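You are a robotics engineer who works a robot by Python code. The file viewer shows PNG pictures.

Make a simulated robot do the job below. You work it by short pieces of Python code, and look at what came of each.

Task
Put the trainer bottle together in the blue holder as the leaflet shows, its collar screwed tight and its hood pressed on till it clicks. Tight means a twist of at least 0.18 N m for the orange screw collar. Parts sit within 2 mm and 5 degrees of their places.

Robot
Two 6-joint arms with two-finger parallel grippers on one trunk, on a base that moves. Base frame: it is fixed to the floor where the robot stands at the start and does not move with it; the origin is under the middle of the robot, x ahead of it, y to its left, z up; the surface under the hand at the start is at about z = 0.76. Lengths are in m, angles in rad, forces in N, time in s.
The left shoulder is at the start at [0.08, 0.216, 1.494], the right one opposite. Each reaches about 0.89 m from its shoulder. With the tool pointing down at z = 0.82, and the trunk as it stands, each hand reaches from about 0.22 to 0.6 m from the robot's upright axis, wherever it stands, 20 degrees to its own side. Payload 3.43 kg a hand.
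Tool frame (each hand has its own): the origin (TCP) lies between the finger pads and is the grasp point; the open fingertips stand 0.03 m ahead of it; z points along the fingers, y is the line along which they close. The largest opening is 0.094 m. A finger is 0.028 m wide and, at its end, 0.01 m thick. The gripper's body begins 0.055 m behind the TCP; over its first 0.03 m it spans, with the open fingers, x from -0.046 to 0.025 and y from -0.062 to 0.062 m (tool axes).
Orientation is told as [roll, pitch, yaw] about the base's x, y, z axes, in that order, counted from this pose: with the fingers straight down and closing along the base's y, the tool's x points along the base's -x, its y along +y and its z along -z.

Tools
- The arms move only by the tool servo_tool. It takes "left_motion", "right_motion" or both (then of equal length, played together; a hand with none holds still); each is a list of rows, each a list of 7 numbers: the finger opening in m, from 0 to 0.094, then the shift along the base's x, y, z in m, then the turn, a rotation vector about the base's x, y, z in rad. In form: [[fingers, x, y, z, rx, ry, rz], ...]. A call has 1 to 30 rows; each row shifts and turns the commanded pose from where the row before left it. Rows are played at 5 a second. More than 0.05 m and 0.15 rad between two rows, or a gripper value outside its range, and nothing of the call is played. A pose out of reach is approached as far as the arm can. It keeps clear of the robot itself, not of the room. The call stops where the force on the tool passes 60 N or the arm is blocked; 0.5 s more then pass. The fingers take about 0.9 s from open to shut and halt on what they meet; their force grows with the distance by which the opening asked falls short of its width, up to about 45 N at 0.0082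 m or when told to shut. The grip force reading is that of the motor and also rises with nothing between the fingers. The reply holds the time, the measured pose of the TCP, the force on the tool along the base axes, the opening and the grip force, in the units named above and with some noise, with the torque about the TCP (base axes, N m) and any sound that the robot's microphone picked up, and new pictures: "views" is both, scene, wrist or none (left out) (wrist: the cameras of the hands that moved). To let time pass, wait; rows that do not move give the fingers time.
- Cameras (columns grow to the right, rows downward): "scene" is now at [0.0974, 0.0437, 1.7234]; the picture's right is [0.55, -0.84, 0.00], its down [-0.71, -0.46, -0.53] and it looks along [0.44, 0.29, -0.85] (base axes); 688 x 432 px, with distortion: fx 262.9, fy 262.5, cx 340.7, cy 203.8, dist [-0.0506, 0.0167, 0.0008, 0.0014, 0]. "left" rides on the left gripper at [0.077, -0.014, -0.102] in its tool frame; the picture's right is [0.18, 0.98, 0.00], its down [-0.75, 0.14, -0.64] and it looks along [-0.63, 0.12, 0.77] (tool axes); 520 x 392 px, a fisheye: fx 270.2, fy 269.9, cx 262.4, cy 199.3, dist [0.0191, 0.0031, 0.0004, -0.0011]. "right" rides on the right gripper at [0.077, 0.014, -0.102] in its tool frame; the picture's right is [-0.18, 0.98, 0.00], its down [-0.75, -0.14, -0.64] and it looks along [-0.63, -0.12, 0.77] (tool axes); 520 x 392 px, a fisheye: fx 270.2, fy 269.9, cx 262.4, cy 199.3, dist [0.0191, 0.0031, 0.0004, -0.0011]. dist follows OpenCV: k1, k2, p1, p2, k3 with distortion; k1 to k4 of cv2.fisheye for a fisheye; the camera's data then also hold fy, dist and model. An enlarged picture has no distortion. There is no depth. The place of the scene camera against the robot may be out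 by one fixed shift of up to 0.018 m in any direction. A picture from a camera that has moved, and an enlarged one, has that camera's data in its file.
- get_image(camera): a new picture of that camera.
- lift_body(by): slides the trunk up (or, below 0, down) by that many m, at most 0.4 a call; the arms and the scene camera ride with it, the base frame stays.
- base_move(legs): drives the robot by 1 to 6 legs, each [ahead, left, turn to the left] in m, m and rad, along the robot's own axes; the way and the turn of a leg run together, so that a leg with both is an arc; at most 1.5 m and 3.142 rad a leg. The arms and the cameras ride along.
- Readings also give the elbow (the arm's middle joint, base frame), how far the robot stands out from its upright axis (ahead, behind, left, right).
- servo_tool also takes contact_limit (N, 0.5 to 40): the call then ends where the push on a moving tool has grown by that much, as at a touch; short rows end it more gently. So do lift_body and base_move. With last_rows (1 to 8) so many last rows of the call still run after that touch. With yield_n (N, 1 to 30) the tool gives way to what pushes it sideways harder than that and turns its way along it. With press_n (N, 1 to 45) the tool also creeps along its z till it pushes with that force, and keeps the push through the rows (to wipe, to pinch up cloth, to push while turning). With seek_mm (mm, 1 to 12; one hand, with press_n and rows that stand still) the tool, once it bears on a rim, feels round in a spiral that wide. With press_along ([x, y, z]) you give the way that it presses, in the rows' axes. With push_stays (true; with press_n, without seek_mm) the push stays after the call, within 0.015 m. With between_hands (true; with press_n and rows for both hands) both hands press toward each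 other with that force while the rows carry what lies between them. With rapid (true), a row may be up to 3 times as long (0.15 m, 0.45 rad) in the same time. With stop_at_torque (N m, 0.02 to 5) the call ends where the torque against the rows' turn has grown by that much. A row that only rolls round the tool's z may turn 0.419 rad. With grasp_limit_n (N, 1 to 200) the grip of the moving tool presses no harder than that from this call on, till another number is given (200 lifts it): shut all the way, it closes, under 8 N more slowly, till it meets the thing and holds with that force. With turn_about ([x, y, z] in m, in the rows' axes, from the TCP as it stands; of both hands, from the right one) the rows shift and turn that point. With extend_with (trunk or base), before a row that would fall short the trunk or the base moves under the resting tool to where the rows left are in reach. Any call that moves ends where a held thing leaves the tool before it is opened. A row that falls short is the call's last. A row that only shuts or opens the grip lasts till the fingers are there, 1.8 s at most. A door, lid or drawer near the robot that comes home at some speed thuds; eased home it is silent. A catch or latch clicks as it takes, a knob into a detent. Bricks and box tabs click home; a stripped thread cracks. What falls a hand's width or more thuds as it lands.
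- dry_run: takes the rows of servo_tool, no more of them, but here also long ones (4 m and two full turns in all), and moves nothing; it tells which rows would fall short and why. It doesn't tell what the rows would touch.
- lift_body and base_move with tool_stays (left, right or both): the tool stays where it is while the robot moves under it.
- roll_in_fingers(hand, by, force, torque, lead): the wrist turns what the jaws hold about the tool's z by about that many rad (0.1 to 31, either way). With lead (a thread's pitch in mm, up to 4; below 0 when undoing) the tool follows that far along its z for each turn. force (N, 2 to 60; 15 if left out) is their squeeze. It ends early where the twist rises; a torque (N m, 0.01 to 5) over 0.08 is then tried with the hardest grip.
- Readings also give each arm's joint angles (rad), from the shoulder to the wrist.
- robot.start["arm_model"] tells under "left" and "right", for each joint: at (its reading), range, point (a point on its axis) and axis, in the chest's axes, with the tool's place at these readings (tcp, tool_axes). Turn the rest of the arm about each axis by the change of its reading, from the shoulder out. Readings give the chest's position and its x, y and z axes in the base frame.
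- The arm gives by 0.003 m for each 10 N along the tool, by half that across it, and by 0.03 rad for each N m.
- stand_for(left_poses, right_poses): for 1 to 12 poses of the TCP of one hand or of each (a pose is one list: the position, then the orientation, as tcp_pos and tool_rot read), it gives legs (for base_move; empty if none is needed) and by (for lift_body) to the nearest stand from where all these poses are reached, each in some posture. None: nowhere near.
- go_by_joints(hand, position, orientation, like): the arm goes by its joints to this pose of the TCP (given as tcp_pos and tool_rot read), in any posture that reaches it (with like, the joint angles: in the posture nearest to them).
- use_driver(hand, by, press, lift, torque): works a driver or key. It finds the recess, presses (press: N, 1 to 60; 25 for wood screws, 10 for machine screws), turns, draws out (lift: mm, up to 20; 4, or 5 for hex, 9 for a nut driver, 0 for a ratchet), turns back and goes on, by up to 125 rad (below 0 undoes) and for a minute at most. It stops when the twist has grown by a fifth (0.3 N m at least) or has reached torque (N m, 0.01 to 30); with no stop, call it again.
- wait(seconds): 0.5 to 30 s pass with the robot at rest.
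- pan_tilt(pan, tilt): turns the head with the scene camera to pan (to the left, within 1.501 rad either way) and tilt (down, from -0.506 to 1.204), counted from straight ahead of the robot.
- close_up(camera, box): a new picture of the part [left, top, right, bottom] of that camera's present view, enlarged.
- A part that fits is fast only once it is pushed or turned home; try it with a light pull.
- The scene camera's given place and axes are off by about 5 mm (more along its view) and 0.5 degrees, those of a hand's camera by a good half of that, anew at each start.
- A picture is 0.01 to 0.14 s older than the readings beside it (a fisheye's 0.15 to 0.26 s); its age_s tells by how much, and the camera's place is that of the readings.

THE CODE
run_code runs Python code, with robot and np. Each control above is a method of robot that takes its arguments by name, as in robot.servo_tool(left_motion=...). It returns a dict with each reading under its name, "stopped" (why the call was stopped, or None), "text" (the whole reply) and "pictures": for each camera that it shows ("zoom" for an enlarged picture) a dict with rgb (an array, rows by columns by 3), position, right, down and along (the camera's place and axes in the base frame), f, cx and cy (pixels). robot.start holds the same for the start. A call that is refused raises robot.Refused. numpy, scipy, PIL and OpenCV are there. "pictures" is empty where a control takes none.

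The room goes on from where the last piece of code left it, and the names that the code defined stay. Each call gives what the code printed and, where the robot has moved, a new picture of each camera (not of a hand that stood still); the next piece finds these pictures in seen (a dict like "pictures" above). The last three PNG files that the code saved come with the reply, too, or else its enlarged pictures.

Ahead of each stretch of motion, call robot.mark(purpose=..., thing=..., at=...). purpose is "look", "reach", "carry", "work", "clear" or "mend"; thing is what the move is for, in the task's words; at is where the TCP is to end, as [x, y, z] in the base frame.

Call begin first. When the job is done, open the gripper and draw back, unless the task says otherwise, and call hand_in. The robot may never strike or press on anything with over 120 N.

Request:
begin()

```text
The code runs in /workdir/runs/start0.
t: 0.0
left_tcp_pos: [0.4359, 0.4244, 1.042]
left_tool_rot: [0.0, -0.001, 0.0]
left_contact_force: [0.0, -0.5, -0.1]
left_moment: [0.02, 0.05, 0.03]
left_opening: 0.0938
left_grasp_force: 0.1
left_joint angles: [0.531, 0.202, 0.0, 1.808, 0.0, -2.011, -0.531]
left_elbow: [0.1706, 0.2709, 1.1467]
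right_tcp_pos: [0.4537, -0.0834, 0.9826]
right_tool_rot: [0.0, 0.0, 0.0]
right_contact_force: [0.6, -0.3, 1.0]
right_moment: [0.02, -0.03, -0.02]
right_opening: 0.0941
right_grasp_force: 0.1
right_joint angles: [-0.339, 0.119, 0.0, 1.724, 0.0, -1.843, 0.339]
right_elbow: [0.1539, -0.1907, 1.1381]
trunk travel left (down, up): [-0.826, 0.014]
robot x, y, heading: [0.0023, -0.0023, -0.004]
stands out: [0.502, 0.332, 0.486, 0.305]
chest position: [0.0001, 0.0007, 1.4943]
chest axes: [[1.0, 0.0, -0.0002], [0.0, 1.0, -0.0001], [0.0002, 0.0001, 1.0]]
head pan, tilt: [0.576, 1.016]
at 0 s; pictures: scene, right, left
```

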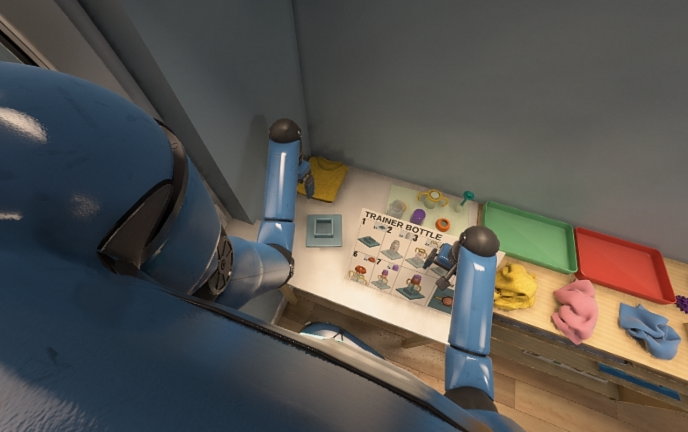

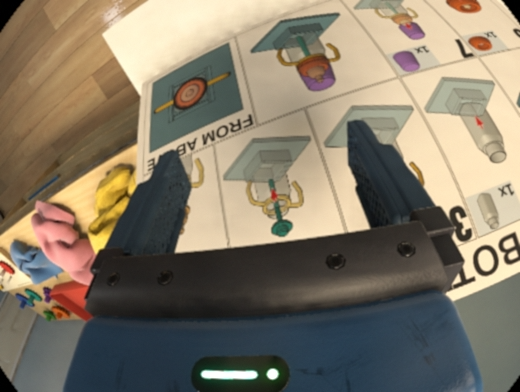

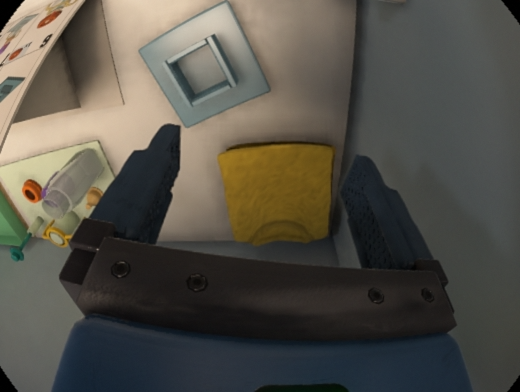

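```python
from PIL import Image
def save(p,name):
    Image.fromarray(p['rgb']).save(name)
r=robot.close_up(camera='scene',box=[340,195,480,320]); print(r['text']); z1=r['pictures']['zoom']; save(z1,'z1.png')
r=robot.close_up(camera='scene',box=[380,170,490,245]); z2=r['pictures']['zoom']; save(z2,'z2.png')
r=robot.close_up(camera='scene',box=[290,195,370,260]); z3=r['pictures']['zoom']; save(z3,'z3.png')
print({k:v for k,v in z1.items() if k!='rgb'}, z1['rgb'].shape)
print(robot.start.keys())
print(robot.start['arm_model'])
```

```text
3.40 times; it has an f, cx and cy of its own
{'position': array([0.0974, 0.0437, 1.7234]), 'right': array([ 0.5452, -0.8383,  0.    ]), 'down': array([-0.7126, -0.4634, -0.5267]), 'along': array([ 0.4415,  0.2872, -0.8501]), 'f': 893.2, 'cx': 104.4, 'cy': 30.4, 'age_s': 0.023} (433, 688, 3)
dict_keys(['stopped', 'text', 't', 'left_tcp_pos', 'left_tool_rot', 'left_contact_force', 'left_moment', 'left_opening', 'left_grasp_force', 'left_joint angles', 'left_elbow', 'right_tcp_pos', 'right_tool_rot', 'right_contact_force', 'right_moment', 'right_opening', 'right_grasp_force', 'right_joint angles', 'right_elbow', 'trunk travel left (down, up)', 'robot x, y, heading', 'stands out', 'chest position', 'chest axes', 'head pan, tilt', 'pictures', 'arm_model'])
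{'left': {'at': [0.53006, 0.20159, 0.0, 1.80816, 0.0, -2.00992, -0.53006], 'range': [[-1.8675, 1.8675], [-1.15192, 2.16421], [0.0, 0.0], [0.03491, 2.56563], [-2.86234, 2.86234], [-2.00713, 2.00713], [-3.00197, 3.00197]], 'point': [[0.0797, 0.2155, 0.1021], [0.0797, 0.2155, 0.0002], [0.0985, 0.2265, -0.1063], [0.1737, 0.2706, -0.3474], [0.2666, 0.325, -0.3377], [0.4352, 0.4239, -0.2459], [0.4352, 0.4239, -0.3159]], 'axis': [[-0.0002, -0.0001, 1.0], [0.5056, -0.8628, 0.0], [0.0, 0.0, 0.0], [0.5056, -0.8628, 0.0], [-0.7809, -0.4576, -0.4252], [0.5056, -0.8628, 0.0], [-0.0001, -0.0001, 1.0]], 'slides': [False, False, False, False, False, False, False], 'tcp': [0.4353, 0.4239, -0.4509], 'tool_axes': [[-1.0, 0.0, -0.0001], [0.0, 1.0, 0.0001], [0.0001, 0.0001, -1.0]]}, 'right': {'at': [-0.33859, 0.11833, 0.0, 1.72421, 0.0, -1.84254, 0.33842], 'range': [[-1.8675, 1.8675], [-1.15192, 2.16421], [0.0, 0.0], [0.03491, 2.56563], [-2.86234, 2.86234], [-2.00713, 2.00713], [-3.00197, 3.00197]], 'point': [[0.0797, -0.2157, 0.1021], [0.0797, -0.2157, 0.0002], [0.0918, -0.2115, -0.1078], [0.1548, -0.1893, -0.3553], [0.2565, -0.1535, -0.3637], [0.4527, -0.0844, -0.3057], [0.4527, -0.0844, -0.3757]], 'axis': [[0.0002, 0.0001, -1.0], [0.3321, -0.9432, 0.0], [0.0, 0.0, 0.0], [0.3321, -0.9432, 0.0], [0.9086, 0.3199, 0.2686], [0.3321, -0.9432, 0.0001], [0.0003, 0.0, -1.0]], 'slides': [False, False, False, False, False, False, False], 'tcp': [0.4528, -0.0844, -0.5107], 'tool_axes': [[-1.0, 0.0, -0.0003], [0.0, 1.0, 0.0], [0.0003, 0.0, -1.0]]}}
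at 0 s; pictures: z1.png, z2.png, z3.png
```

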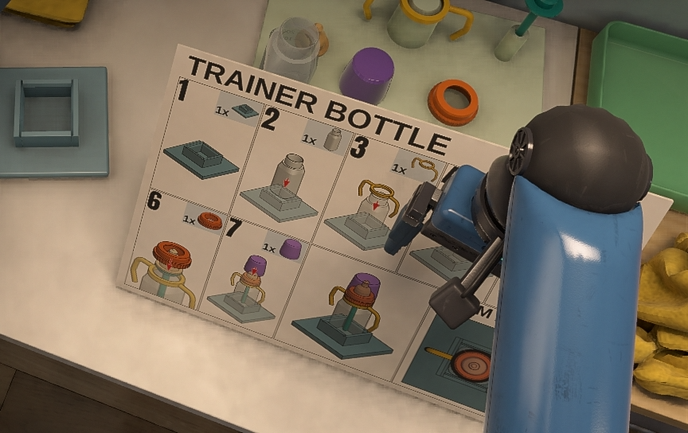

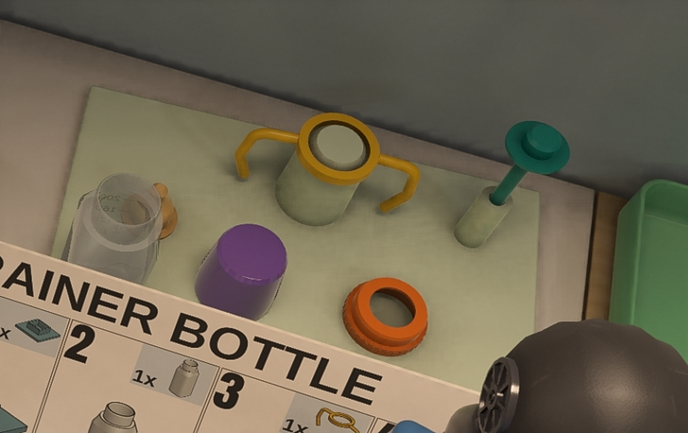

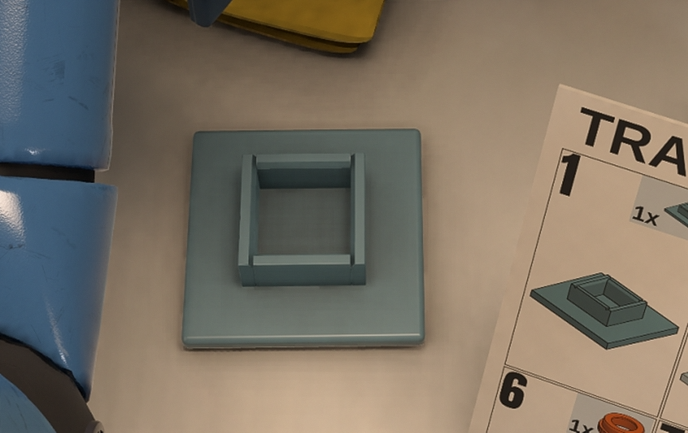

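```python
def zoom(cam,box,name=None):
    r=robot.close_up(camera=cam,box=box); p=r['pictures']['zoom']
    if name: save(p,name)
    return p
a=zoom('scene',[355,210,435,262],'z1.png')
a=zoom('scene',[345,245,425,300],'z2.png')
a=zoom('scene',[390,262,455,315],'z3.png')
```

```text
at 0 s; pictures: z1.png, z2.png, z3.png
```

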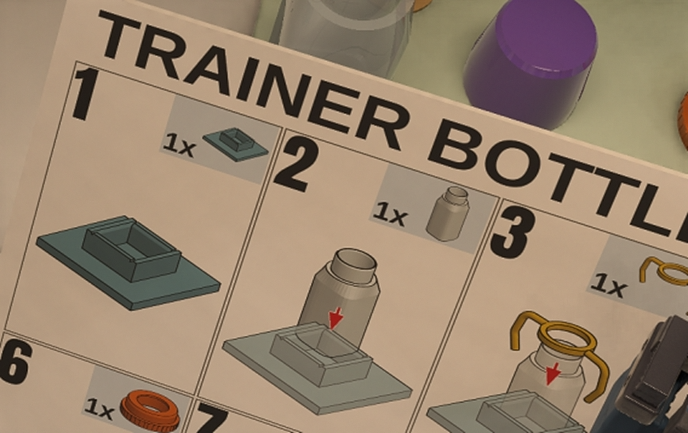

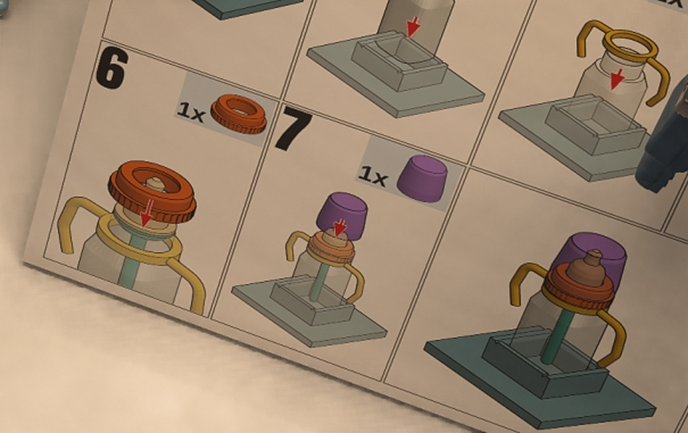

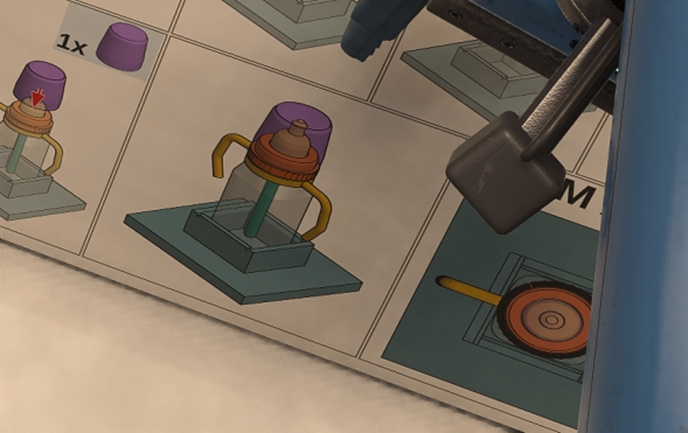

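```python
def zoomr(cam,box,name):
    p=zoom(cam,box); Image.fromarray(p['rgb'][::-1,::-1]).save(name); return p
a=zoomr('right',[130,30,260,140],'z1.png')
a=zoomr('right',[150,120,340,260],'z2.png')
a=zoomr('right',[235,0,375,110],'z3.png')
```

```text
at 0 s; pictures: z1.png, z2.png, z3.png
```

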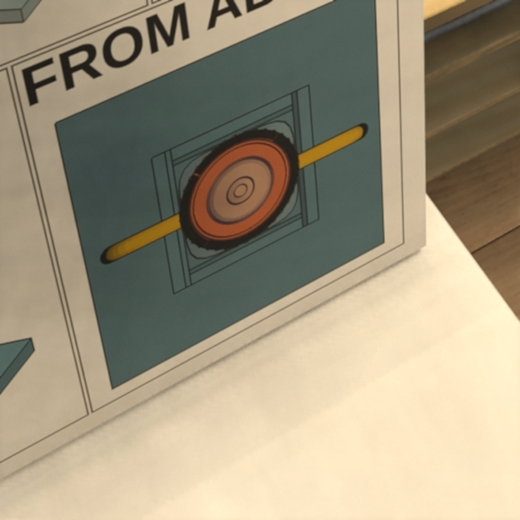

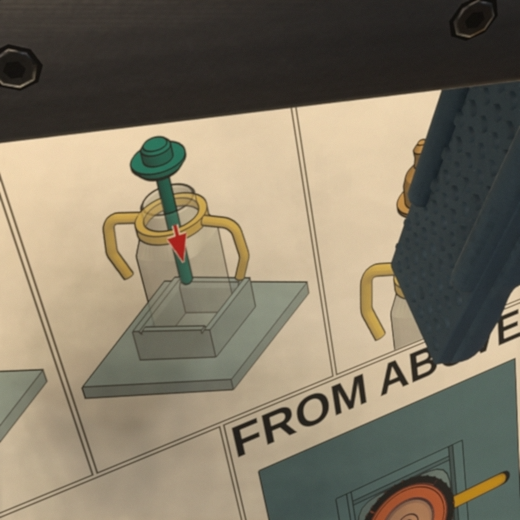

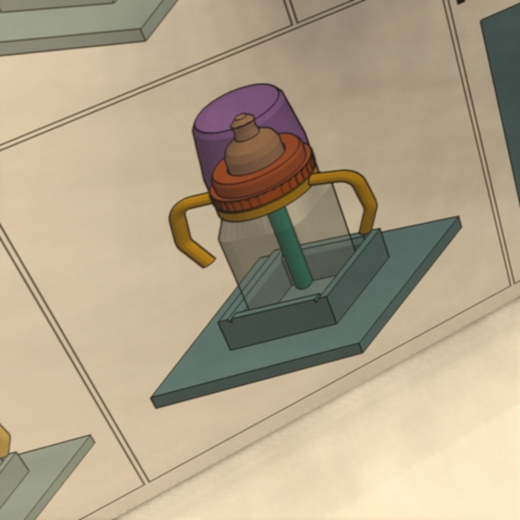

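```python
L1=zoom('left',[0,130,130,270],'z1.png')
L2=zoom('left',[130,0,280,135],'z2.png')
L3=zoom('left',[0,0,140,150],'z3.png')
for p in (L1,L2): print({k:v for k,v in p.items() if k!='rgb'}, p['rgb'].shape)
for c,p in robot.start['pictures'].items(): print(c,{k:v for k,v in p.items() if k!='rgb'})
```

```text
{'position': array([0.3584, 0.4102, 1.1449]), 'right': array([-0.184 ,  0.9829, -0.0017]), 'down': array([0.7532, 0.1421, 0.6423]), 'along': array([ 0.6316,  0.117 , -0.7665]), 'f': 561.9, 'cx': 817.8, 'cy': 257.4, 'age_s': 0.185} (520, 520, 3)
{'position': array([0.3584, 0.4102, 1.1449]), 'right': array([-0.184 ,  0.9829, -0.0017]), 'down': array([0.7532, 0.1421, 0.6423]), 'along': array([ 0.6316,  0.117 , -0.7665]), 'f': 694.1, 'cx': 460.7, 'cy': 688.2, 'age_s': 0.185} (520, 520, 3)
scene {'position': array([0.0974, 0.0437, 1.7234]), 'right': array([ 0.5452, -0.8383,  0.    ]), 'down': array([-0.7126, -0.4634, -0.5267]), 'along': array([ 0.4415,  0.2872, -0.8501]), 'f': 262.9, 'cx': 340.7, 'cy': 203.8, 'fy': 262.5, 'dist': array([-0.0506,  0.0167,  0.0008,  0.0014,  0.    ]), 'model': 'radial', 'age_s': 0.023}
right {'position': array([ 0.3758, -0.0698,  1.0848]), 'right': array([ 0.1847,  0.9828, -0.    ]), 'down': array([ 0.7527, -0.1415,  0.643 ]), 'along': array([ 0.6319, -0.1188, -0.7659]), 'f': 270.2, 'cx': 262.4, 'cy': 199.3, 'fy': 269.9, 'dist': array([ 0.0191,  0.0031,  0.0004, -0.0011]), 'model': 'fisheye', 'age_s': 0.263}
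left {'position': array([0.3584, 0.4102, 1.1449]), 'right': array([-0.184 ,  0.9829, -0.0017]), 'down': array([0.7532, 0.1421, 0.6423]), 'along': array([ 0.6316,  0.117 , -0.7665]), 'f': 270.2, 'cx': 262.4, 'cy': 199.3, 'fy': 269.9, 'dist': array([ 0.0191,  0.0031,  0.0004, -0.0011]), 'model': 'fisheye', 'age_s': 0.185}
at 0 s; pictures: z1.png, z2.png, z3.png
```

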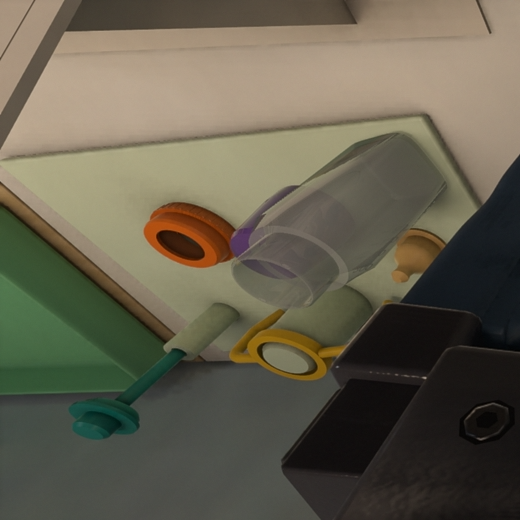

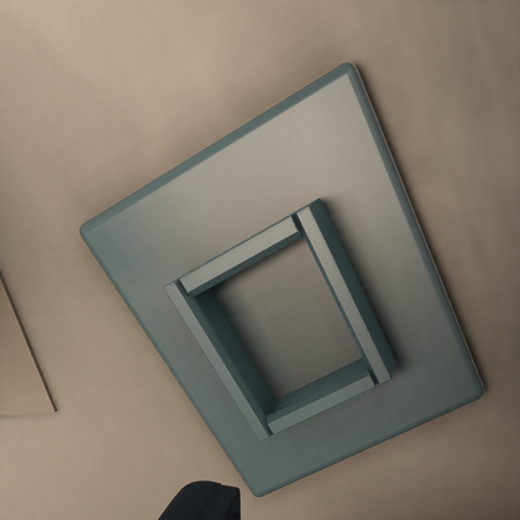

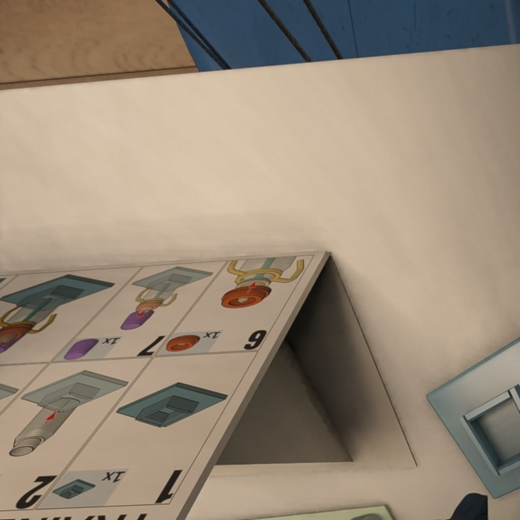

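```python
import cv2
from scipy.spatial.transform import Rotation as Rot
from scipy.optimize import least_squares
np.set_printoptions(precision=4,suppress=True)
def ray(p,u,v):
    if 'dist' in p:
        K=np.array([[p['f'],0,p['cx']],[0,p['fy'],p['cy']],[0,0,1]])
        pt=np.array([[[u,v]]],float)
        x,y=(cv2.fisheye.undistortPoints(pt,K,np.array(p['dist'])) if p['model']=='fisheye' else cv2.undistortPoints(pt,K,np.array(p['dist'])))[0,0]
    else:
        x=(u-p['cx'])/p['f']; y=(v-p['cy'])/p['f']
    d=x*np.array(p['right'])+y*np.array(p['down'])+np.array(p['along'])
    return np.array(p['position']),d/np.linalg.norm(d)
def proj(p,X):
    X=np.atleast_2d(X)-np.array(p['position'])
    c=np.stack([X@p['right'],X@p['down'],X@p['along']],1)
    if 'dist' in p:
        K=np.array([[p['f'],0,p['cx']],[0,p['fy'],p['cy']],[0,0,1]])
        if p['model']=='fisheye': return cv2.fisheye.projectPoints(c[None],np.zeros(3),np.zeros(3),K,np.array(p['dist']))[0][0]
        return cv2.projectPoints(c,np.zeros(3),np.zeros(3),K,np.array(p['dist']))[0][:,0]
    return np.stack([p['cx']+p['f']*c[:,0]/c[:,2],p['cy']+p['f']*c[:,1]/c[:,2]],1)
def onz(p,u,v,z):
    o,d=ray(p,u,v); return o+d*(z-o[2])/d[2]
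def tri(*obs):
    A=np.zeros((3,3));b=np.zeros(3);rs=[]
    for p,u,v in obs:
        o,d=ray(p,u,v);M=np.eye(3)-np.outer(d,d);A+=M;b+=M@o;rs.append((M,o))
    X=np.linalg.solve(A,b); return X,[round(float(np.linalg.norm(M@(X-o))),4) for M,o in rs]
# holder plate corners (top)
S3=z3
for s,l in [((193,131),(484,394)),((420,130),(256,495)),((424,340),(80,231)),((183,342),(351,63))]:
    print(tri((S3,*s),(L2,*l)))
print('walls')
for s,l in [((243,155),(391,377)),((364,154),(264,439)),((365,265),(165,286)),((238,265),(308,205))]:
    print(tri((S3,*s),(L2,*l)))
S2=z2
print('bottle mouth',tri((S2,124,199),(L1,272,278)))
print('collar',tri((S2,391,306),(L1,180,243)))
print('straw',tri((S2,543,136),(L1,92,428)))
print('peg',tri((S2,339,145),(L1,287,358)))
print('teat',tri((S2,160,189),(L1,400,276)))
print('board TL', onz(z1,178,44,0.9), onz(z1,116,288,0.76))
```

```text
(array([0.4594, 0.4399, 0.8015]), [0.0002, 0.0002])
(array([0.5407, 0.3295, 0.7861]), [0.0013, 0.0013])
(array([0.4296, 0.2532, 0.7822]), [0.001, 0.001])
(array([0.3522, 0.3668, 0.7865]), [0.0018, 0.0018])
walls
(array([0.4538, 0.3963, 0.8231]), [0.0, 0.0])
(array([0.4959, 0.3398, 0.815 ]), [0.0006, 0.0006])
(array([0.4374, 0.299 , 0.8152]), [0.0003, 0.0003])
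(array([0.3969, 0.3576, 0.8204]), [0.0011, 0.0011])
bottle mouth (array([0.6287, 0.1439, 0.9084]), [0.0021, 0.0021])
collar (array([ 0.7259, -0.0373,  0.7965]), [0.0009, 0.0009])
straw (array([ 0.8306, -0.0658,  0.901 ]), [0.001, 0.001])
peg (array([0.7961, 0.0451, 0.8432]), [0.0008, 0.0008])
teat (array([0.714 , 0.1382, 0.8129]), [0.0012, 0.0012])
board TL [0.5537 0.2462 0.9   ] [0.3311 0.1809 0.76  ]
at 0 s; pictures: none, as the robot has not moved
```

```python
S0=robot.get_image(camera='scene')['pictures']['scene']
for nm,uv in [('front edge L',(290,286)),('front edge R',(445,343)),('back L',(312,153)),('back R',(477,203)),('mat BL',(391,185)),('mat BR',(468,203)),('far right front',(688,390))]:
    print(nm,onz(S0,*uv,0.77))
a=zoom('scene',[200,220,460,400],'z1.png')
Zb=zoom('scene',[383,190,433,232],'z2.png')
Zc=zoom('scene',[410,180,482,238],'z3.png')
print(Zb['f'],Zc['f'])
print('board BL',tri((z1,116,288),(L3,328,252)))
```

```text
front edge L [0.2015 0.329  0.77  ]
front edge R [ 0.3302 -0.2091  0.77  ]
back L [0.7605 0.6417 0.77  ]
back R [ 0.9172 -0.1254  0.77  ]
mat BL [0.7982 0.2313 0.77  ]
mat BR [ 0.8956 -0.0922  0.77  ]
far right front [ 0.609  -0.8683  0.77  ]
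2692.5 1934.8
board BL (array([0.3309, 0.1786, 0.77  ]), [0.0024, 0.0024])
at 0 s; pictures: z1.png, z2.png, z3.png
```

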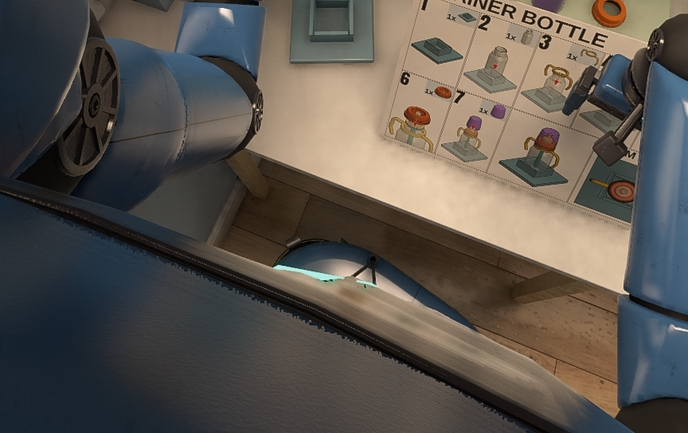

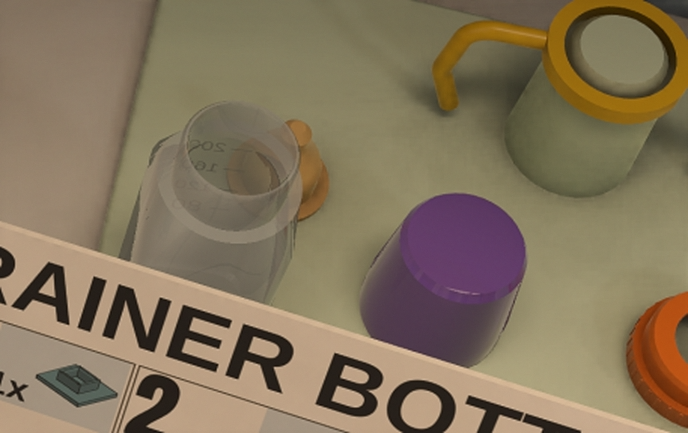

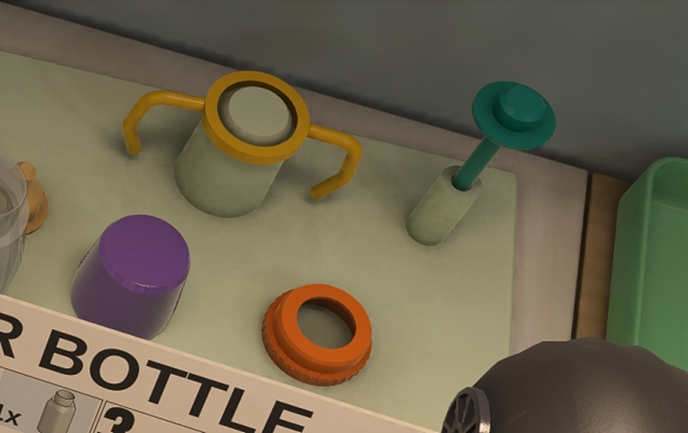

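```python
B=zoom('scene',[255,275,455,400],'z1.png')
for nm,uv,z in [('leg R foot',(515,290),0),('leg L foot',(262,195),0),('base pt',(330,243),0.2),('base pt',(400,265),0.2),('base pt',(475,325),0.2),('wheel',(295,240),0.1),('skirt',(212,243),0),('skirt',(245,190),0)]:
    print(nm,onz(a,*uv,z))
P=lambda x,y,z,yaw=0:[x,y,z,0,0,yaw]
lp=[P(.445,.35,.88),P(.445,.35,1.05),P(.63,.144,.89),P(.796,.045,.84),P(.83,-.066,.9),P(.83,-.066,1.0),P(.726,-.037,.8),P(.714,.138,.8)]
print(robot.stand_for(left_poses=lp))
print(robot.stand_for(right_poses=lp))
```

```text
leg R foot [ 0.3823 -0.1992  0.    ]
leg L foot [0.2158 0.4704 0.    ]
base pt [0.2046 0.2254 0.2   ]
base pt [0.2533 0.0675 0.2   ]
base pt [ 0.2424 -0.1283  0.2   ]
wheel [0.1705 0.3128 0.1   ]
skirt [0.0523 0.5051 0.    ]
skirt [0.2008 0.5169 0.    ]
{'stopped': None, 'text': 'legs: None\nby: None', 'legs': None, 'by': None, 'pictures': {}}
{'stopped': None, 'text': 'legs: None\nby: None', 'legs': None, 'by': None, 'pictures': {}}
at 0 s; pictures: scene, z1.png
```

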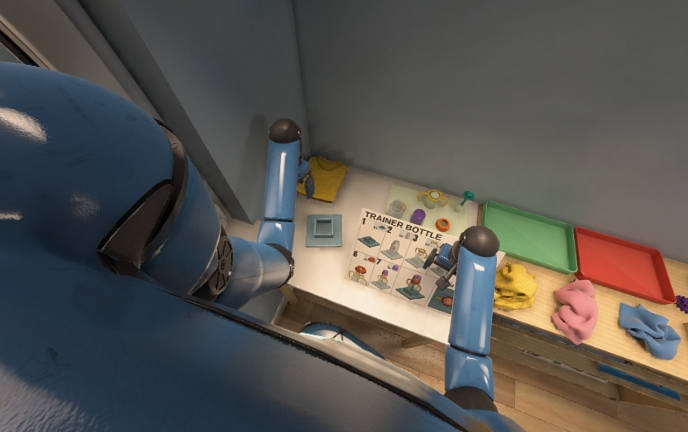

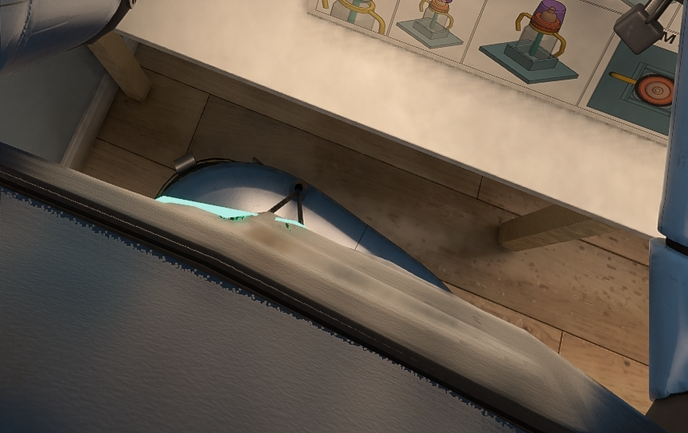

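```python
L0=robot.get_image(camera='left')['pictures']['left']; R0=robot.get_image(camera='right')['pictures']['right']
o,d1=ray(L3,326,253); _,d2=ray(L3,178,518); n=np.cross(d1,d2)
os_,ds=ray(z1,178,44); t=((o-os_)@n)/(ds@n); print('board TL',os_+t*ds)
os_,ds=ray(z1,116,288); t=((o-os_)@n)/(ds@n); print('board BL',os_+t*ds)
print('arrow 2',tri((z1,287,183),(L3,51,416),(R0,479,123)))
print('collar icon',tri((z1,210,220),(L3,184,343),(R0,481,43)))
print('hood icon',tri((z1,291,248),(L3,80,350),(R0,407,61)))
print('TR',onz(z1,672,198,0.88),onz(z1,672,198,0.9))
for uv in [(356,0),(352,80),(340,180),(331,240),(180,240)]: print('table L edge',onz(L0,*uv,0.77))
for uv in [(0,90),(520,45)]: print('table front',onz(L3,*uv,0.77))
for uv in [(0,145),(160,197),(305,225),(450,293),(570,360),(660,430)]: print('torso',onz(B,*uv,0.77),onz(B,*uv,1.2))
for uv in [(150,97),(133,100),(500,225),(502,250),(95,125),(65,165)]: print('floor',onz(B,*uv,0))
for uv in [(160,192),(185,162),(230,160),(300,183),(360,228),(450,290)]: print('base',onz(B,*uv,0.1),onz(B,*uv,0.3))
a=zoom('scene',[130,60,350,280],'z1.png')
a2=zoom('left',[300,0,520,250],'z2.png')
```

```text
board TL [0.4794 0.2133 1.034 ]
board BL [0.329  0.1796 0.7687]
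arrow 2 (array([0.4567, 0.0725, 0.9391]), [0.0018, 0.0014, 0.002])
collar icon (array([0.4093, 0.12  , 0.8765]), [0.0027, 0.0016, 0.0023])
hood icon (array([0.4273, 0.0404, 0.8784]), [0.0026, 0.0019, 0.0025])
TR [ 0.6789 -0.2518  0.88  ] [ 0.6651 -0.2448  0.9   ]
table L edge [0.3151 0.5242 0.77  ]
table L edge [0.4261 0.5518 0.77  ]
table L edge [0.5987 0.5929 0.77  ]
table L edge [0.7518 0.6325 0.77  ]
table L edge [0.8135 0.3134 0.77  ]
table front [ 0.2932 -0.0277  0.77  ]
table front [0.2074 0.3445 0.77  ]
torso [0.0485 0.3683 0.77  ] [0.0705 0.2219 1.2   ]
torso [0.0991 0.204  0.77  ] [0.0983 0.1317 1.2   ]
torso [0.1561 0.0716 0.77  ] [0.1296 0.059  1.2   ]
torso [ 0.1826 -0.0721  0.77  ] [ 0.1442 -0.0199  1.2   ]
torso [ 0.1957 -0.1869  0.77  ] [ 0.1514 -0.0829  1.2   ]
torso [ 0.1917 -0.2731  0.77  ] [ 0.1492 -0.1302  1.2   ]
floor [0.2239 0.4526 0.    ]
floor [0.2024 0.476  0.    ]
floor [ 0.3893 -0.1914  0.    ]
floor [ 0.3566 -0.2111  0.    ]
floor [0.1298 0.5073 0.    ]
floor [0.0482 0.509  0.    ]
base [0.1062 0.3212 0.1   ] [0.1051 0.2871 0.3   ]
base [0.166  0.3138 0.1   ] [0.1575 0.2806 0.3   ]
base [0.2103 0.2514 0.1   ] [0.1964 0.2258 0.3   ]
base [0.2455 0.1321 0.1   ] [0.2273 0.1212 0.3   ]
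base [0.243  0.0131 0.1   ] [0.2251 0.0169 0.3   ]
base [ 0.2461 -0.1515  0.1   ] [ 0.2278 -0.1275  0.3   ]
at 0 s; pictures: z1.png, z2.png
```

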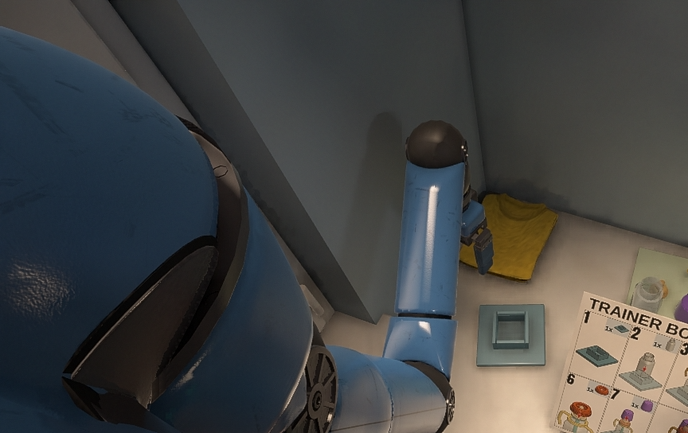

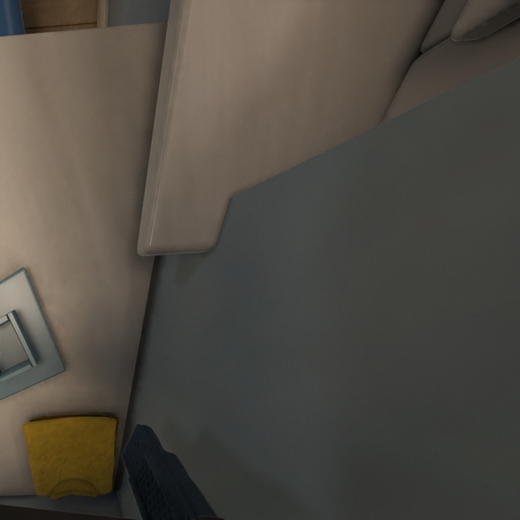

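```python
AM=robot.start['arm_model']
def fk(side,q,chest=None,Rc=None):
    m=AM[side]; R=np.eye(3); t=np.zeros(3); pts=[]
    for i in range(7):
        p=np.array(m['point'][i]); ax=np.array(m['axis'][i]); pts.append(R@p+t)
        if np.linalg.norm(ax)>0:
            Ri=Rot.from_rotvec(ax/np.linalg.norm(ax)*(q[i]-m['at'][i])).as_matrix()
            t=R@(p-Ri@p)+t; R=R@Ri
    pts.append(R@np.array(m['tcp'])+t); Rt=R@np.array(m['tool_axes']).T
    pts=np.array(pts)
    if chest is not None: pts=pts@Rc.T+chest; Rt=Rc@Rt
    return pts,Rt
RD=np.diag([-1.,1,-1])
def Rz(a): return Rot.from_euler('z',a).as_matrix()
def toolR(rpy): return Rot.from_euler('xyz',rpy).as_matrix()@RD
def ik(side,pos,Rt,chest,Rc,q0):
    idx=[0,1,3,4,5,6]; rg=np.array(AM[side]['range'])[idx]
    def f(x):
        q=np.zeros(7);q[idx]=x; p,R=fk(side,q,chest,Rc)
        return np.r_[p[-1]-pos,0.2*Rot.from_matrix(R@Rt.T).as_rotvec()]
    s=least_squares(f,np.clip(np.array(q0)[idx],rg[:,0]+1e-3,rg[:,1]-1e-3),bounds=(rg[:,0],rg[:,1]))
    q=np.zeros(7);q[idx]=s.x; return q,np.linalg.norm(s.fun)
TH=np.radians(13.3); N=np.array([np.cos(TH),np.sin(TH),0]); T=np.array([-np.sin(TH),np.cos(TH),0])
nt=lambda p:np.array([p@N,p@T,p[2]])
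def W(n,t,z): return n*N+t*T+np.array([0,0,z])
print('TL',nt(onz(z1,178,44,1.034)),'TR',nt(onz(z1,672,198,1.034)))
print('baseplate',nt(onz(L3,416,467,.765)),'prop foot',nt(onz(L3,352,461,.768)))
print('sill',[nt(onz(a2,140,250,z)) for z in (.85,.9,.95)], nt(tri((a2,215,250),(a,385,316))[0]),tri((a2,215,250),(a,385,316))[1])
print('hood top',[nt(onz(Zb,463,246,z)) for z in (.81,.82,.83)], 'hood bottom',nt(onz(Zb,433,305,.77)))
for nm,p in [('legL',onz(B,150,97,0)),('legL',onz(B,133,100,0)),('legR',onz(B,500,225,0)),('legR',onz(B,502,250,0))]: print(nm,nt(p))
# forearm outline
F=zoom('scene',[400,215,540,400])
st=robot.start
pts,_=fk('right',st['right_joint angles'],np.array(st['chest position']),np.array(st['chest axes']).T)
print(pts)
im=F['rgb'].copy()
for p in pts[3:]:
    u=proj(F,p)[0]; dpt=(p-F['position'])@F['along']
    cv2.circle(im,tuple(int(x) for x in u),3,(255,0,0),-1)
for p in pts[3:6]:
    v=p-F['position']; v/=np.linalg.norm(v); e1=np.cross(v,[0,0,1]);e1/=np.linalg.norm(e1);e2=np.cross(v,e1)
    c=np.array([p+0.04*(np.cos(t)*e1+np.sin(t)*e2) for t in np.linspace(0,6.3,40)])
    cv2.polylines(im,[proj(F,c).astype(np.int32)],True,(255,255,0),1)
Image.fromarray(im).save('z1.png')
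```

```text
TL [0.5157 0.0972 1.034 ] TR [ 0.5118 -0.3243  1.034 ]
baseplate [0.5593 0.092  0.765 ] prop foot [0.5464 0.0098 0.768 ]
sill [array([0.4237, 0.3973, 0.85  ]), array([0.427 , 0.3836, 0.9   ]), array([0.4303, 0.37  , 0.95  ])] [0.4285 0.4586 0.8752] [0.0009, 0.0009]
hood top [array([ 0.6995, -0.1022,  0.81  ]), array([ 0.693 , -0.1008,  0.82  ]), array([ 0.6865, -0.0995,  0.83  ])] hood bottom [ 0.6944 -0.1013  0.77  ]
legL [0.3221 0.389  0.    ]
legL [0.3065 0.4167 0.    ]
legR [ 0.3348 -0.2758  0.    ]
legR [ 0.2985 -0.2875  0.    ]
[[ 0.0798 -0.215   1.5964]
 [ 0.0798 -0.215   1.4945]
 [ 0.0919 -0.2108  1.3865]
 [ 0.155  -0.1885  1.139 ]
 [ 0.2567 -0.1527  1.1307]
 [ 0.4529 -0.0835  1.1887]
 [ 0.4529 -0.0835  1.1187]
 [ 0.4529 -0.0835  0.9837]]
at 0 s; pictures: z1.png
```

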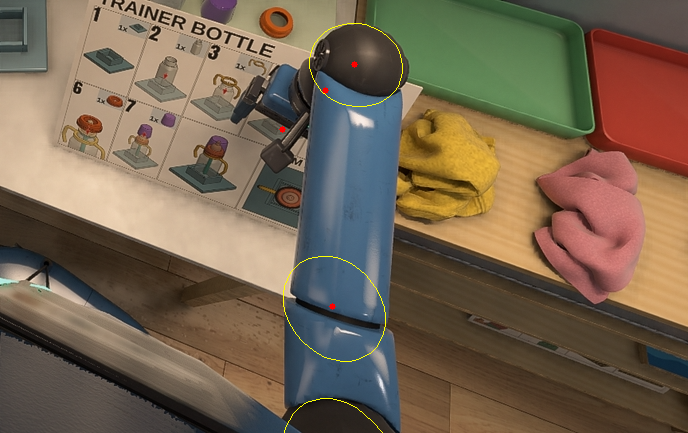

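```python
EA,EB=W(.515,.097,1.036),W(.513,-.325,1.036); BA=W(.362,.099,.77)
def segd(a,b,c,d):
    s=np.linspace(0,1,60)[:,None]; P=a+(b-a)*s; v=d-c
    u=np.clip((P-c)@v/(v@v),0,1)[:,None]; return np.linalg.norm(P-(c+u*v),axis=1).min()
def armclear(pts):
    w=pts[5]; e=pts[4]+(pts[4]-w)*0.45
    return min(min(segd(w,e,*E),segd(pts[3],pts[4],*E),segd(pts[3],pts[1],*E)-.01) for E in [(EA,EB),(EA,BA)])-0.04
picks=dict(bottle=(.645,-.007,.89),ring=(.785,-.142,.85),straw=(.792,-.258,.91),teat=(.727,-.032,.81),collar=(.697,-.206,.803),hood=(.693,-.101,.82))
def evalstand(cn,ct,th,verbose=False):
    Rc=Rz(TH+np.radians(th)); out={}
    for k,p in picks.items():
        best=(-1,0,0)
        for zc in np.arange(1.505,1.2,-.01):
            ch=W(cn,ct,zc); sh=ch+Rc@np.array([.0797,-.2157,0])
            if np.linalg.norm(W(*p)+[0,0,.205]-sh)>.676: continue
            q,e=ik('right',W(*p),toolR([0,0,TH]),ch,Rc,[0,.6,0,.7,0,-1.3,0])
            if e<1e-3: best=(round(armclear(fk('right',q,ch,Rc)[0]),3),round(zc,3),round(q[3],2)); break
        out[k]=tuple(float(x) for x in best)
    return nt(sh)[:2],out
for s in [(.085,.05,17),(.10,.05,17),(.12,.05,17),(.07,.05,17),(.085,.02,25),(.12,.05,5),(.14,.05,5),(0.06,0.0,35)]:
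    print(s,*evalstand(*s))
```

```text
(0.085, 0.05, 17) [ 0.2243 -0.133 ] {'bottle': (0.032, 1.505, 1.22), 'ring': (0.05, 1.425, 0.6), 'straw': (0.101, 1.455, 0.57), 'teat': (0.031, 1.455, 0.53), 'collar': (0.024, 1.485, 0.53), 'hood': (0.033, 1.505, 0.6)}
(0.1, 0.05, 17) [ 0.2393 -0.133 ] {'bottle': (0.03, 1.505, 1.28), 'ring': (0.057, 1.445, 0.61), 'straw': (0.106, 1.475, 0.6), 'teat': (0.028, 1.465, 0.6), 'collar': (0.024, 1.495, 0.59), 'hood': (0.023, 1.505, 0.73)}
(0.12, 0.05, 17) [ 0.2593 -0.133 ] {'bottle': (0.028, 1.505, 1.35), 'ring': (0.075, 1.475, 0.58), 'straw': (0.12, 1.505, 0.59), 'teat': (0.036, 1.485, 0.61), 'collar': (0.021, 1.505, 0.67), 'hood': (0.015, 1.505, 0.87)}
(0.07, 0.05, 17) [ 0.2093 -0.133 ] {'bottle': (0.035, 1.505, 1.15), 'ring': (0.045, 1.405, 0.56), 'straw': (0.084, 1.425, 0.6), 'teat': (0.02, 1.435, 0.55), 'collar': (0.013, 1.465, 0.59), 'hood': (0.034, 1.495, 0.54)}
(0.085, 0.02, 25) [ 0.2484 -0.1418] {'bottle': (0.029, 1.505, 1.3), 'ring': (0.075, 1.465, 0.54), 'straw': (0.118, 1.495, 0.57), 'teat': (0.035, 1.475, 0.58), 'collar': (0.028, 1.505, 0.58), 'hood': (0.019, 1.505, 0.8)}
(0.12, 0.05, 5) [ 0.2182 -0.1579] {'bottle': (0.035, 1.505, 1.15), 'ring': (0.045, 1.415, 0.6), 'straw': (0.102, 1.455, 0.55), 'teat': (0.017, 1.435, 0.6), 'collar': (0.014, 1.475, 0.61), 'hood': (0.028, 1.495, 0.62)}
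(0.14, 0.05, 5) [ 0.2382 -0.1579] {'bottle': (0.032, 1.505, 1.24), 'ring': (0.059, 1.445, 0.6), 'straw': (0.114, 1.485, 0.57), 'teat': (0.022, 1.455, 0.63), 'collar': (0.021, 1.495, 0.61), 'hood': (0.026, 1.505, 0.71)}
(0.06, 0.0, 35) [ 0.249 -0.131] {'bottle': (0.029, 1.505, 1.32), 'ring': (0.074, 1.465, 0.54), 'straw': (0.122, 1.495, 0.55), 'teat': (0.031, 1.475, 0.61), 'collar': (0.029, 1.505, 0.57), 'hood': (0.018, 1.505, 0.81)}
at 0 s; pictures: none, as the robot has not moved
```

```python
Lb=zoom('left',[35,140,115,225],'z1.png')
Sb=zoom('scene',[385,196,413,222],'z2.png')
for uv in [(362,139),(385,133),(402,132),(412,141),(445,186)]: print(onz(L1,*uv,.772))
print('handles',onz(Zc,150,97,.84),onz(Zc,353,147,.84))
```

```text
[0.616  0.1161 0.772 ]
[0.6077 0.1342 0.772 ]
[0.6045 0.1467 0.772 ]
[0.611  0.1519 0.772 ]
[0.6481 0.1667 0.772 ]
handles [0.7771 0.0992 0.84  ] [ 0.8069 -0.0066  0.84  ]
at 0 s; pictures: z1.png, z2.png
```

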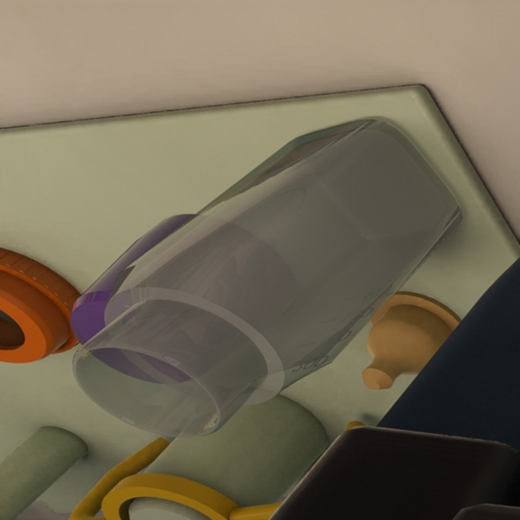

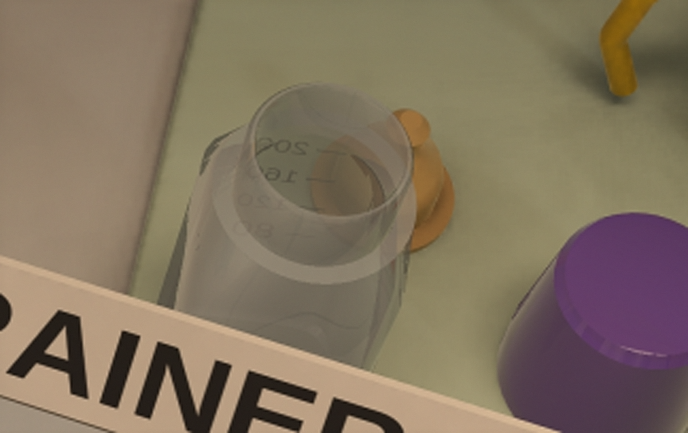

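```python
from scipy.interpolate import PchipInterpolator
st=robot.start
def pose(side,s=None):
    s=s or st; return np.array(s[side+'_tcp_pos']),toolR(s[side+'_tool_rot'])
def chest(s=None):
    s=s or st; return np.array(s['chest position']),np.array(s['chest axes']).T
def path(p0,R0,o0,wps,step=0.04,rstep=0.13,n=None):
    # wps: (pos,R,opening); smooth, eased
    P=np.array([p0]+[w[0] for w in wps]); V=np.array([np.zeros(3)]+[Rot.from_matrix(w[1]@R0.T).as_rotvec() for w in wps]); O=np.array([o0]+[w[2] for w in wps])
    seg=np.maximum(np.maximum(np.linalg.norm(np.diff(P,axis=0),axis=1)/step,np.linalg.norm(np.diff(V,axis=0),axis=1)/rstep),1e-3)
    s=np.r_[0,np.cumsum(seg)]; f=PchipInterpolator(s,np.c_[P,V,O]); m=n or max(2,int(np.ceil(s[-1]*1.25)))
    while True:
        u=np.linspace(0,1,m+1); u=0.5*u+0.5*(3*u**2-2*u**3); Y=f(u*s[-1]); Rs=[Rot.from_rotvec(v).as_matrix()@R0 for v in Y[:,3:6]]
        rows=[[float(np.clip(Y[i+1,6],0,.094))]+list(map(float,Y[i+1,:3]-Y[i,:3]))+list(map(float,Rot.from_matrix(Rs[i+1]@Rs[i].T).as_rotvec())) for i in range(m)]
        A=np.array(rows)
        if n or (np.linalg.norm(A[:,1:4],axis=1).max()<.049 and np.linalg.norm(A[:,4:],axis=1).max()<.148): return rows
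        m+=1
def boarddist(X):
    X=np.atleast_2d(X); e1=(EA-BA); L=np.linalg.norm(e1); e1/=L; e2=EB-EA; L2_=np.linalg.norm(e2); e2/=L2_
    D=X-BA; C=BA+np.clip(D@e1,0,L)[:,None]*e1+np.clip(D@e2,0,L2_)[:,None]*e2
    return np.linalg.norm(X-C,axis=1)-.003
def handpts(side,op):
    h=op/2+.012; s=1 if side=='right' else -1
    pts=[[x,y,z,0] for x in(-.014,.014) for y in(-h,h) for z in(.03,0,-.03)]+[[x,y,z,0] for x in(-.046,-.01,.025) for y in(-.064,-.03,0,.03,.064) for z in(-.055,-.085,-.11)]+[[.085,.014*s,-.112,.032],[.05,0,-.14,.02],[0,0,-.15,.045],[0,0,-.205,.05]]
    return np.array(pts)
def check(side,rows,p=None,R=None,ch=None,q=None,verbose=False):
    if p is None: p,R=pose(side)
    c,Rc=ch or chest(); q=np.array(st[side+'_joint angles']) if q is None else q; out=[]
    for r in rows:
        p=p+np.array(r[1:4]); R=Rot.from_rotvec(r[4:]).as_matrix()@R
        q,e=ik(side,p,R,c,Rc,q); pts,_=fk(side,q,c,Rc); H=handpts(side,r[0])
        hc=(boarddist(p+H[:,:3]@R.T)-H[:,3]).min()
        out.append([e,armclear(pts),hc])
        if verbose: print(nt(p),np.round(q,2),np.round(out[-1],3),'elb',nt(pts[3]))
    out=np.array(out); print(side,len(rows),'rows; ikerr %.4f arm clr %.3f hand clr %.3f'%(out[:,0].max(),out[:,1].min(),out[:,2].min()),'q',np.round(q,2))
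    return p,R,q
CN,CT,TH2=.085,.04,TH+np.radians(20)
C2=W(CN,CT,0)
def now_from_final(p,R): return Rz(-TH2)@(p-C2),Rz(-TH2)@R
pL,RL=now_from_final(W(.31,.275,1.01),toolR([0,-np.radians(42),TH-np.radians(2)]))
tilt=Rot.from_rotvec(-np.radians(22)*Rz(np.radians(30))@[0,1,0]).as_matrix()
pRf,RRf=W(.62,-.012,1.125),tilt@toolR([0,0,np.radians(112)])
pR,RR=now_from_final(pRf,RRf)
p0,R0_=pose('right')
rowsR=path(p0,R0_,.094,[(p0+[-.005,-.02,.075],Rot.from_rotvec(.3*Rot.from_matrix(RR@R0_.T).as_rotvec()).as_matrix()@R0_,.094),(pR,RR,.094)])
rowsL=path(*pose('left'),.094,[(pL,RL,.094)],n=len(rowsR))
check('right',rowsR,verbose=True);check('left',rowsL,verbose=True)
print(robot.dry_run(left_motion=rowsL,right_motion=rowsR)['text'])
```

```text
[ 0.4206 -0.1868  0.9953] [-0.34  0.12  0.    1.76 -0.02 -1.87  0.28] [0.    0.15  0.021] elb [ 0.1066 -0.2188  1.1388]
[ 0.4185 -0.1892  1.0117] [-0.35  0.11  0.    1.82 -0.04 -1.91  0.2 ] [0.    0.167 0.034] elb [ 0.1053 -0.2186  1.1386]
[ 0.4163 -0.1932  1.0299] [-0.35  0.11  0.    1.88 -0.06 -1.95  0.1 ] [0.    0.185 0.049] elb [ 0.1043 -0.2186  1.1383]
[ 0.4142 -0.1989  1.0474] [-0.35  0.11  0.    1.94 -0.09 -1.99 -0.02] [0.    0.203 0.058] elb [ 0.1031 -0.2189  1.1381]
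[ 0.4124 -0.2061  1.0612] [-0.34  0.1   0.    1.99 -0.11 -2.01 -0.15] [0.    0.218 0.061] elb [ 0.1008 -0.2196  1.1376]
[ 0.4111 -0.2157  1.0738] [-0.33  0.09  0.    2.05 -0.13 -2.01 -0.3 ] [0.001 0.231 0.064] elb [ 0.0969 -0.2211  1.1368]
[ 0.4104 -0.228   1.086 ] [-0.3   0.08  0.    2.09 -0.15 -2.01 -0.45] [0.002 0.244 0.066] elb [ 0.0939 -0.2231  1.1362]
[ 0.4104 -0.2425  1.0973] [-0.27  0.08  0.    2.14 -0.15 -2.01 -0.61] [0.001 0.255 0.069] elb [ 0.0926 -0.2255  1.1359]
[ 0.411  -0.2588  1.1069] [-0.22  0.07  0.    2.17 -0.14 -2.   -0.78] [0.    0.264 0.073] elb [ 0.0917 -0.2284  1.1358]
[ 0.4121 -0.2762  1.1145] [-0.17  0.07  0.    2.19 -0.12 -1.98 -0.94] [0.    0.27  0.077] elb [ 0.0904 -0.2317  1.1356]
[ 0.4137 -0.2937  1.1199] [-0.11  0.07  0.    2.21 -0.1  -1.96 -1.08] [0.    0.275 0.081] elb [ 0.0897 -0.2352  1.1355]
[ 0.4154 -0.3105  1.1231] [-0.05  0.07  0.    2.22 -0.07 -1.94 -1.22] [0.    0.278 0.084] elb [ 0.0894 -0.2387  1.1356]
[ 0.4171 -0.3253  1.1246] [-0.    0.07  0.    2.21 -0.03 -1.92 -1.33] [0.    0.28  0.087] elb [ 0.0895 -0.242   1.1357]
[ 0.4186 -0.3372  1.125 ] [ 0.04  0.07  0.    2.21 -0.01 -1.9  -1.42] [0.    0.28  0.089] elb [ 0.0898 -0.2447  1.1359]
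right 14 rows; ikerr 0.0016 arm clr 0.150 hand clr 0.021 q [ 0.04  0.07  0.    2.21 -0.01 -1.9  -1.42]
[0.513  0.3024 1.0406] [ 0.52  0.16  0.    1.86  0.02 -1.99 -0.53] [0.    0.222 0.142] elb [0.2169 0.2188 1.1424]
[0.5015 0.289  1.0388] [ 0.51  0.1   0.    1.92  0.05 -1.97 -0.53] [0.    0.224 0.127] elb [0.1978 0.2122 1.1376]
[0.4878 0.2729 1.0367] [ 0.5   0.03  0.    2.    0.09 -1.93 -0.52] [0.    0.226 0.111] elb [0.1743 0.2048 1.1334]
[0.4723 0.2547 1.0343] [ 0.48 -0.05  0.    2.07  0.12 -1.88 -0.52] [0.    0.229 0.095] elb [0.147  0.197  1.1307]
[0.4554 0.2349 1.0316] [ 0.46 -0.13  0.    2.14  0.16 -1.82 -0.52] [0.    0.231 0.081] elb [0.1165 0.1896 1.1304]
[0.4377 0.2141 1.0288] [ 0.43 -0.23  0.    2.2   0.2  -1.74 -0.53] [0.    0.232 0.073] elb [0.0835 0.1833 1.1329]
[0.4195 0.1928 1.026 ] [ 0.39 -0.32  0.    2.26  0.23 -1.64 -0.53] [0.    0.235 0.074] elb [0.0493 0.1793 1.1389]
[0.4013 0.1715 1.0232] [ 0.35 -0.42  0.    2.3   0.26 -1.53 -0.53] [0.    0.242 0.083] elb [0.0153 0.179  1.1481]
[0.3835 0.1507 1.0204] [ 0.29 -0.51  0.    2.32  0.28 -1.4  -0.53] [0.    0.25  0.098] elb [-0.0165  0.1839  1.1599]
[0.3666 0.1309 1.0177] [ 0.21 -0.59  0.    2.34  0.29 -1.27 -0.52] [0.    0.26  0.092] elb [-0.044   0.1955  1.173 ]
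[0.3511 0.1127 1.0153] [ 0.12 -0.66  0.    2.34  0.29 -1.13 -0.48] [0.    0.271 0.087] elb [-0.0649  0.2144  1.1859]
[0.3374 0.0967 1.0132] [ 0.   -0.72  0.    2.34  0.26 -1.01 -0.42] [0.    0.281 0.088] elb [-0.0774  0.2401  1.197 ]
[0.3259 0.0832 1.0114] [-0.12 -0.76  0.    2.33  0.21 -0.89 -0.32] [0.    0.29  0.093] elb [-0.0804  0.2694  1.2054]
[0.3171 0.0729 1.01  ] [-0.24 -0.78  0.    2.31  0.13 -0.81 -0.2 ] [0.    0.296 0.098] elb [-0.0759  0.2966  1.2109]
left 14 rows; ikerr 0.0000 arm clr 0.222 hand clr 0.073 q [-0.24 -0.78  0.    2.31  0.13 -0.81 -0.2 ]
every row is in reach
at 0 s; pictures: scene
```

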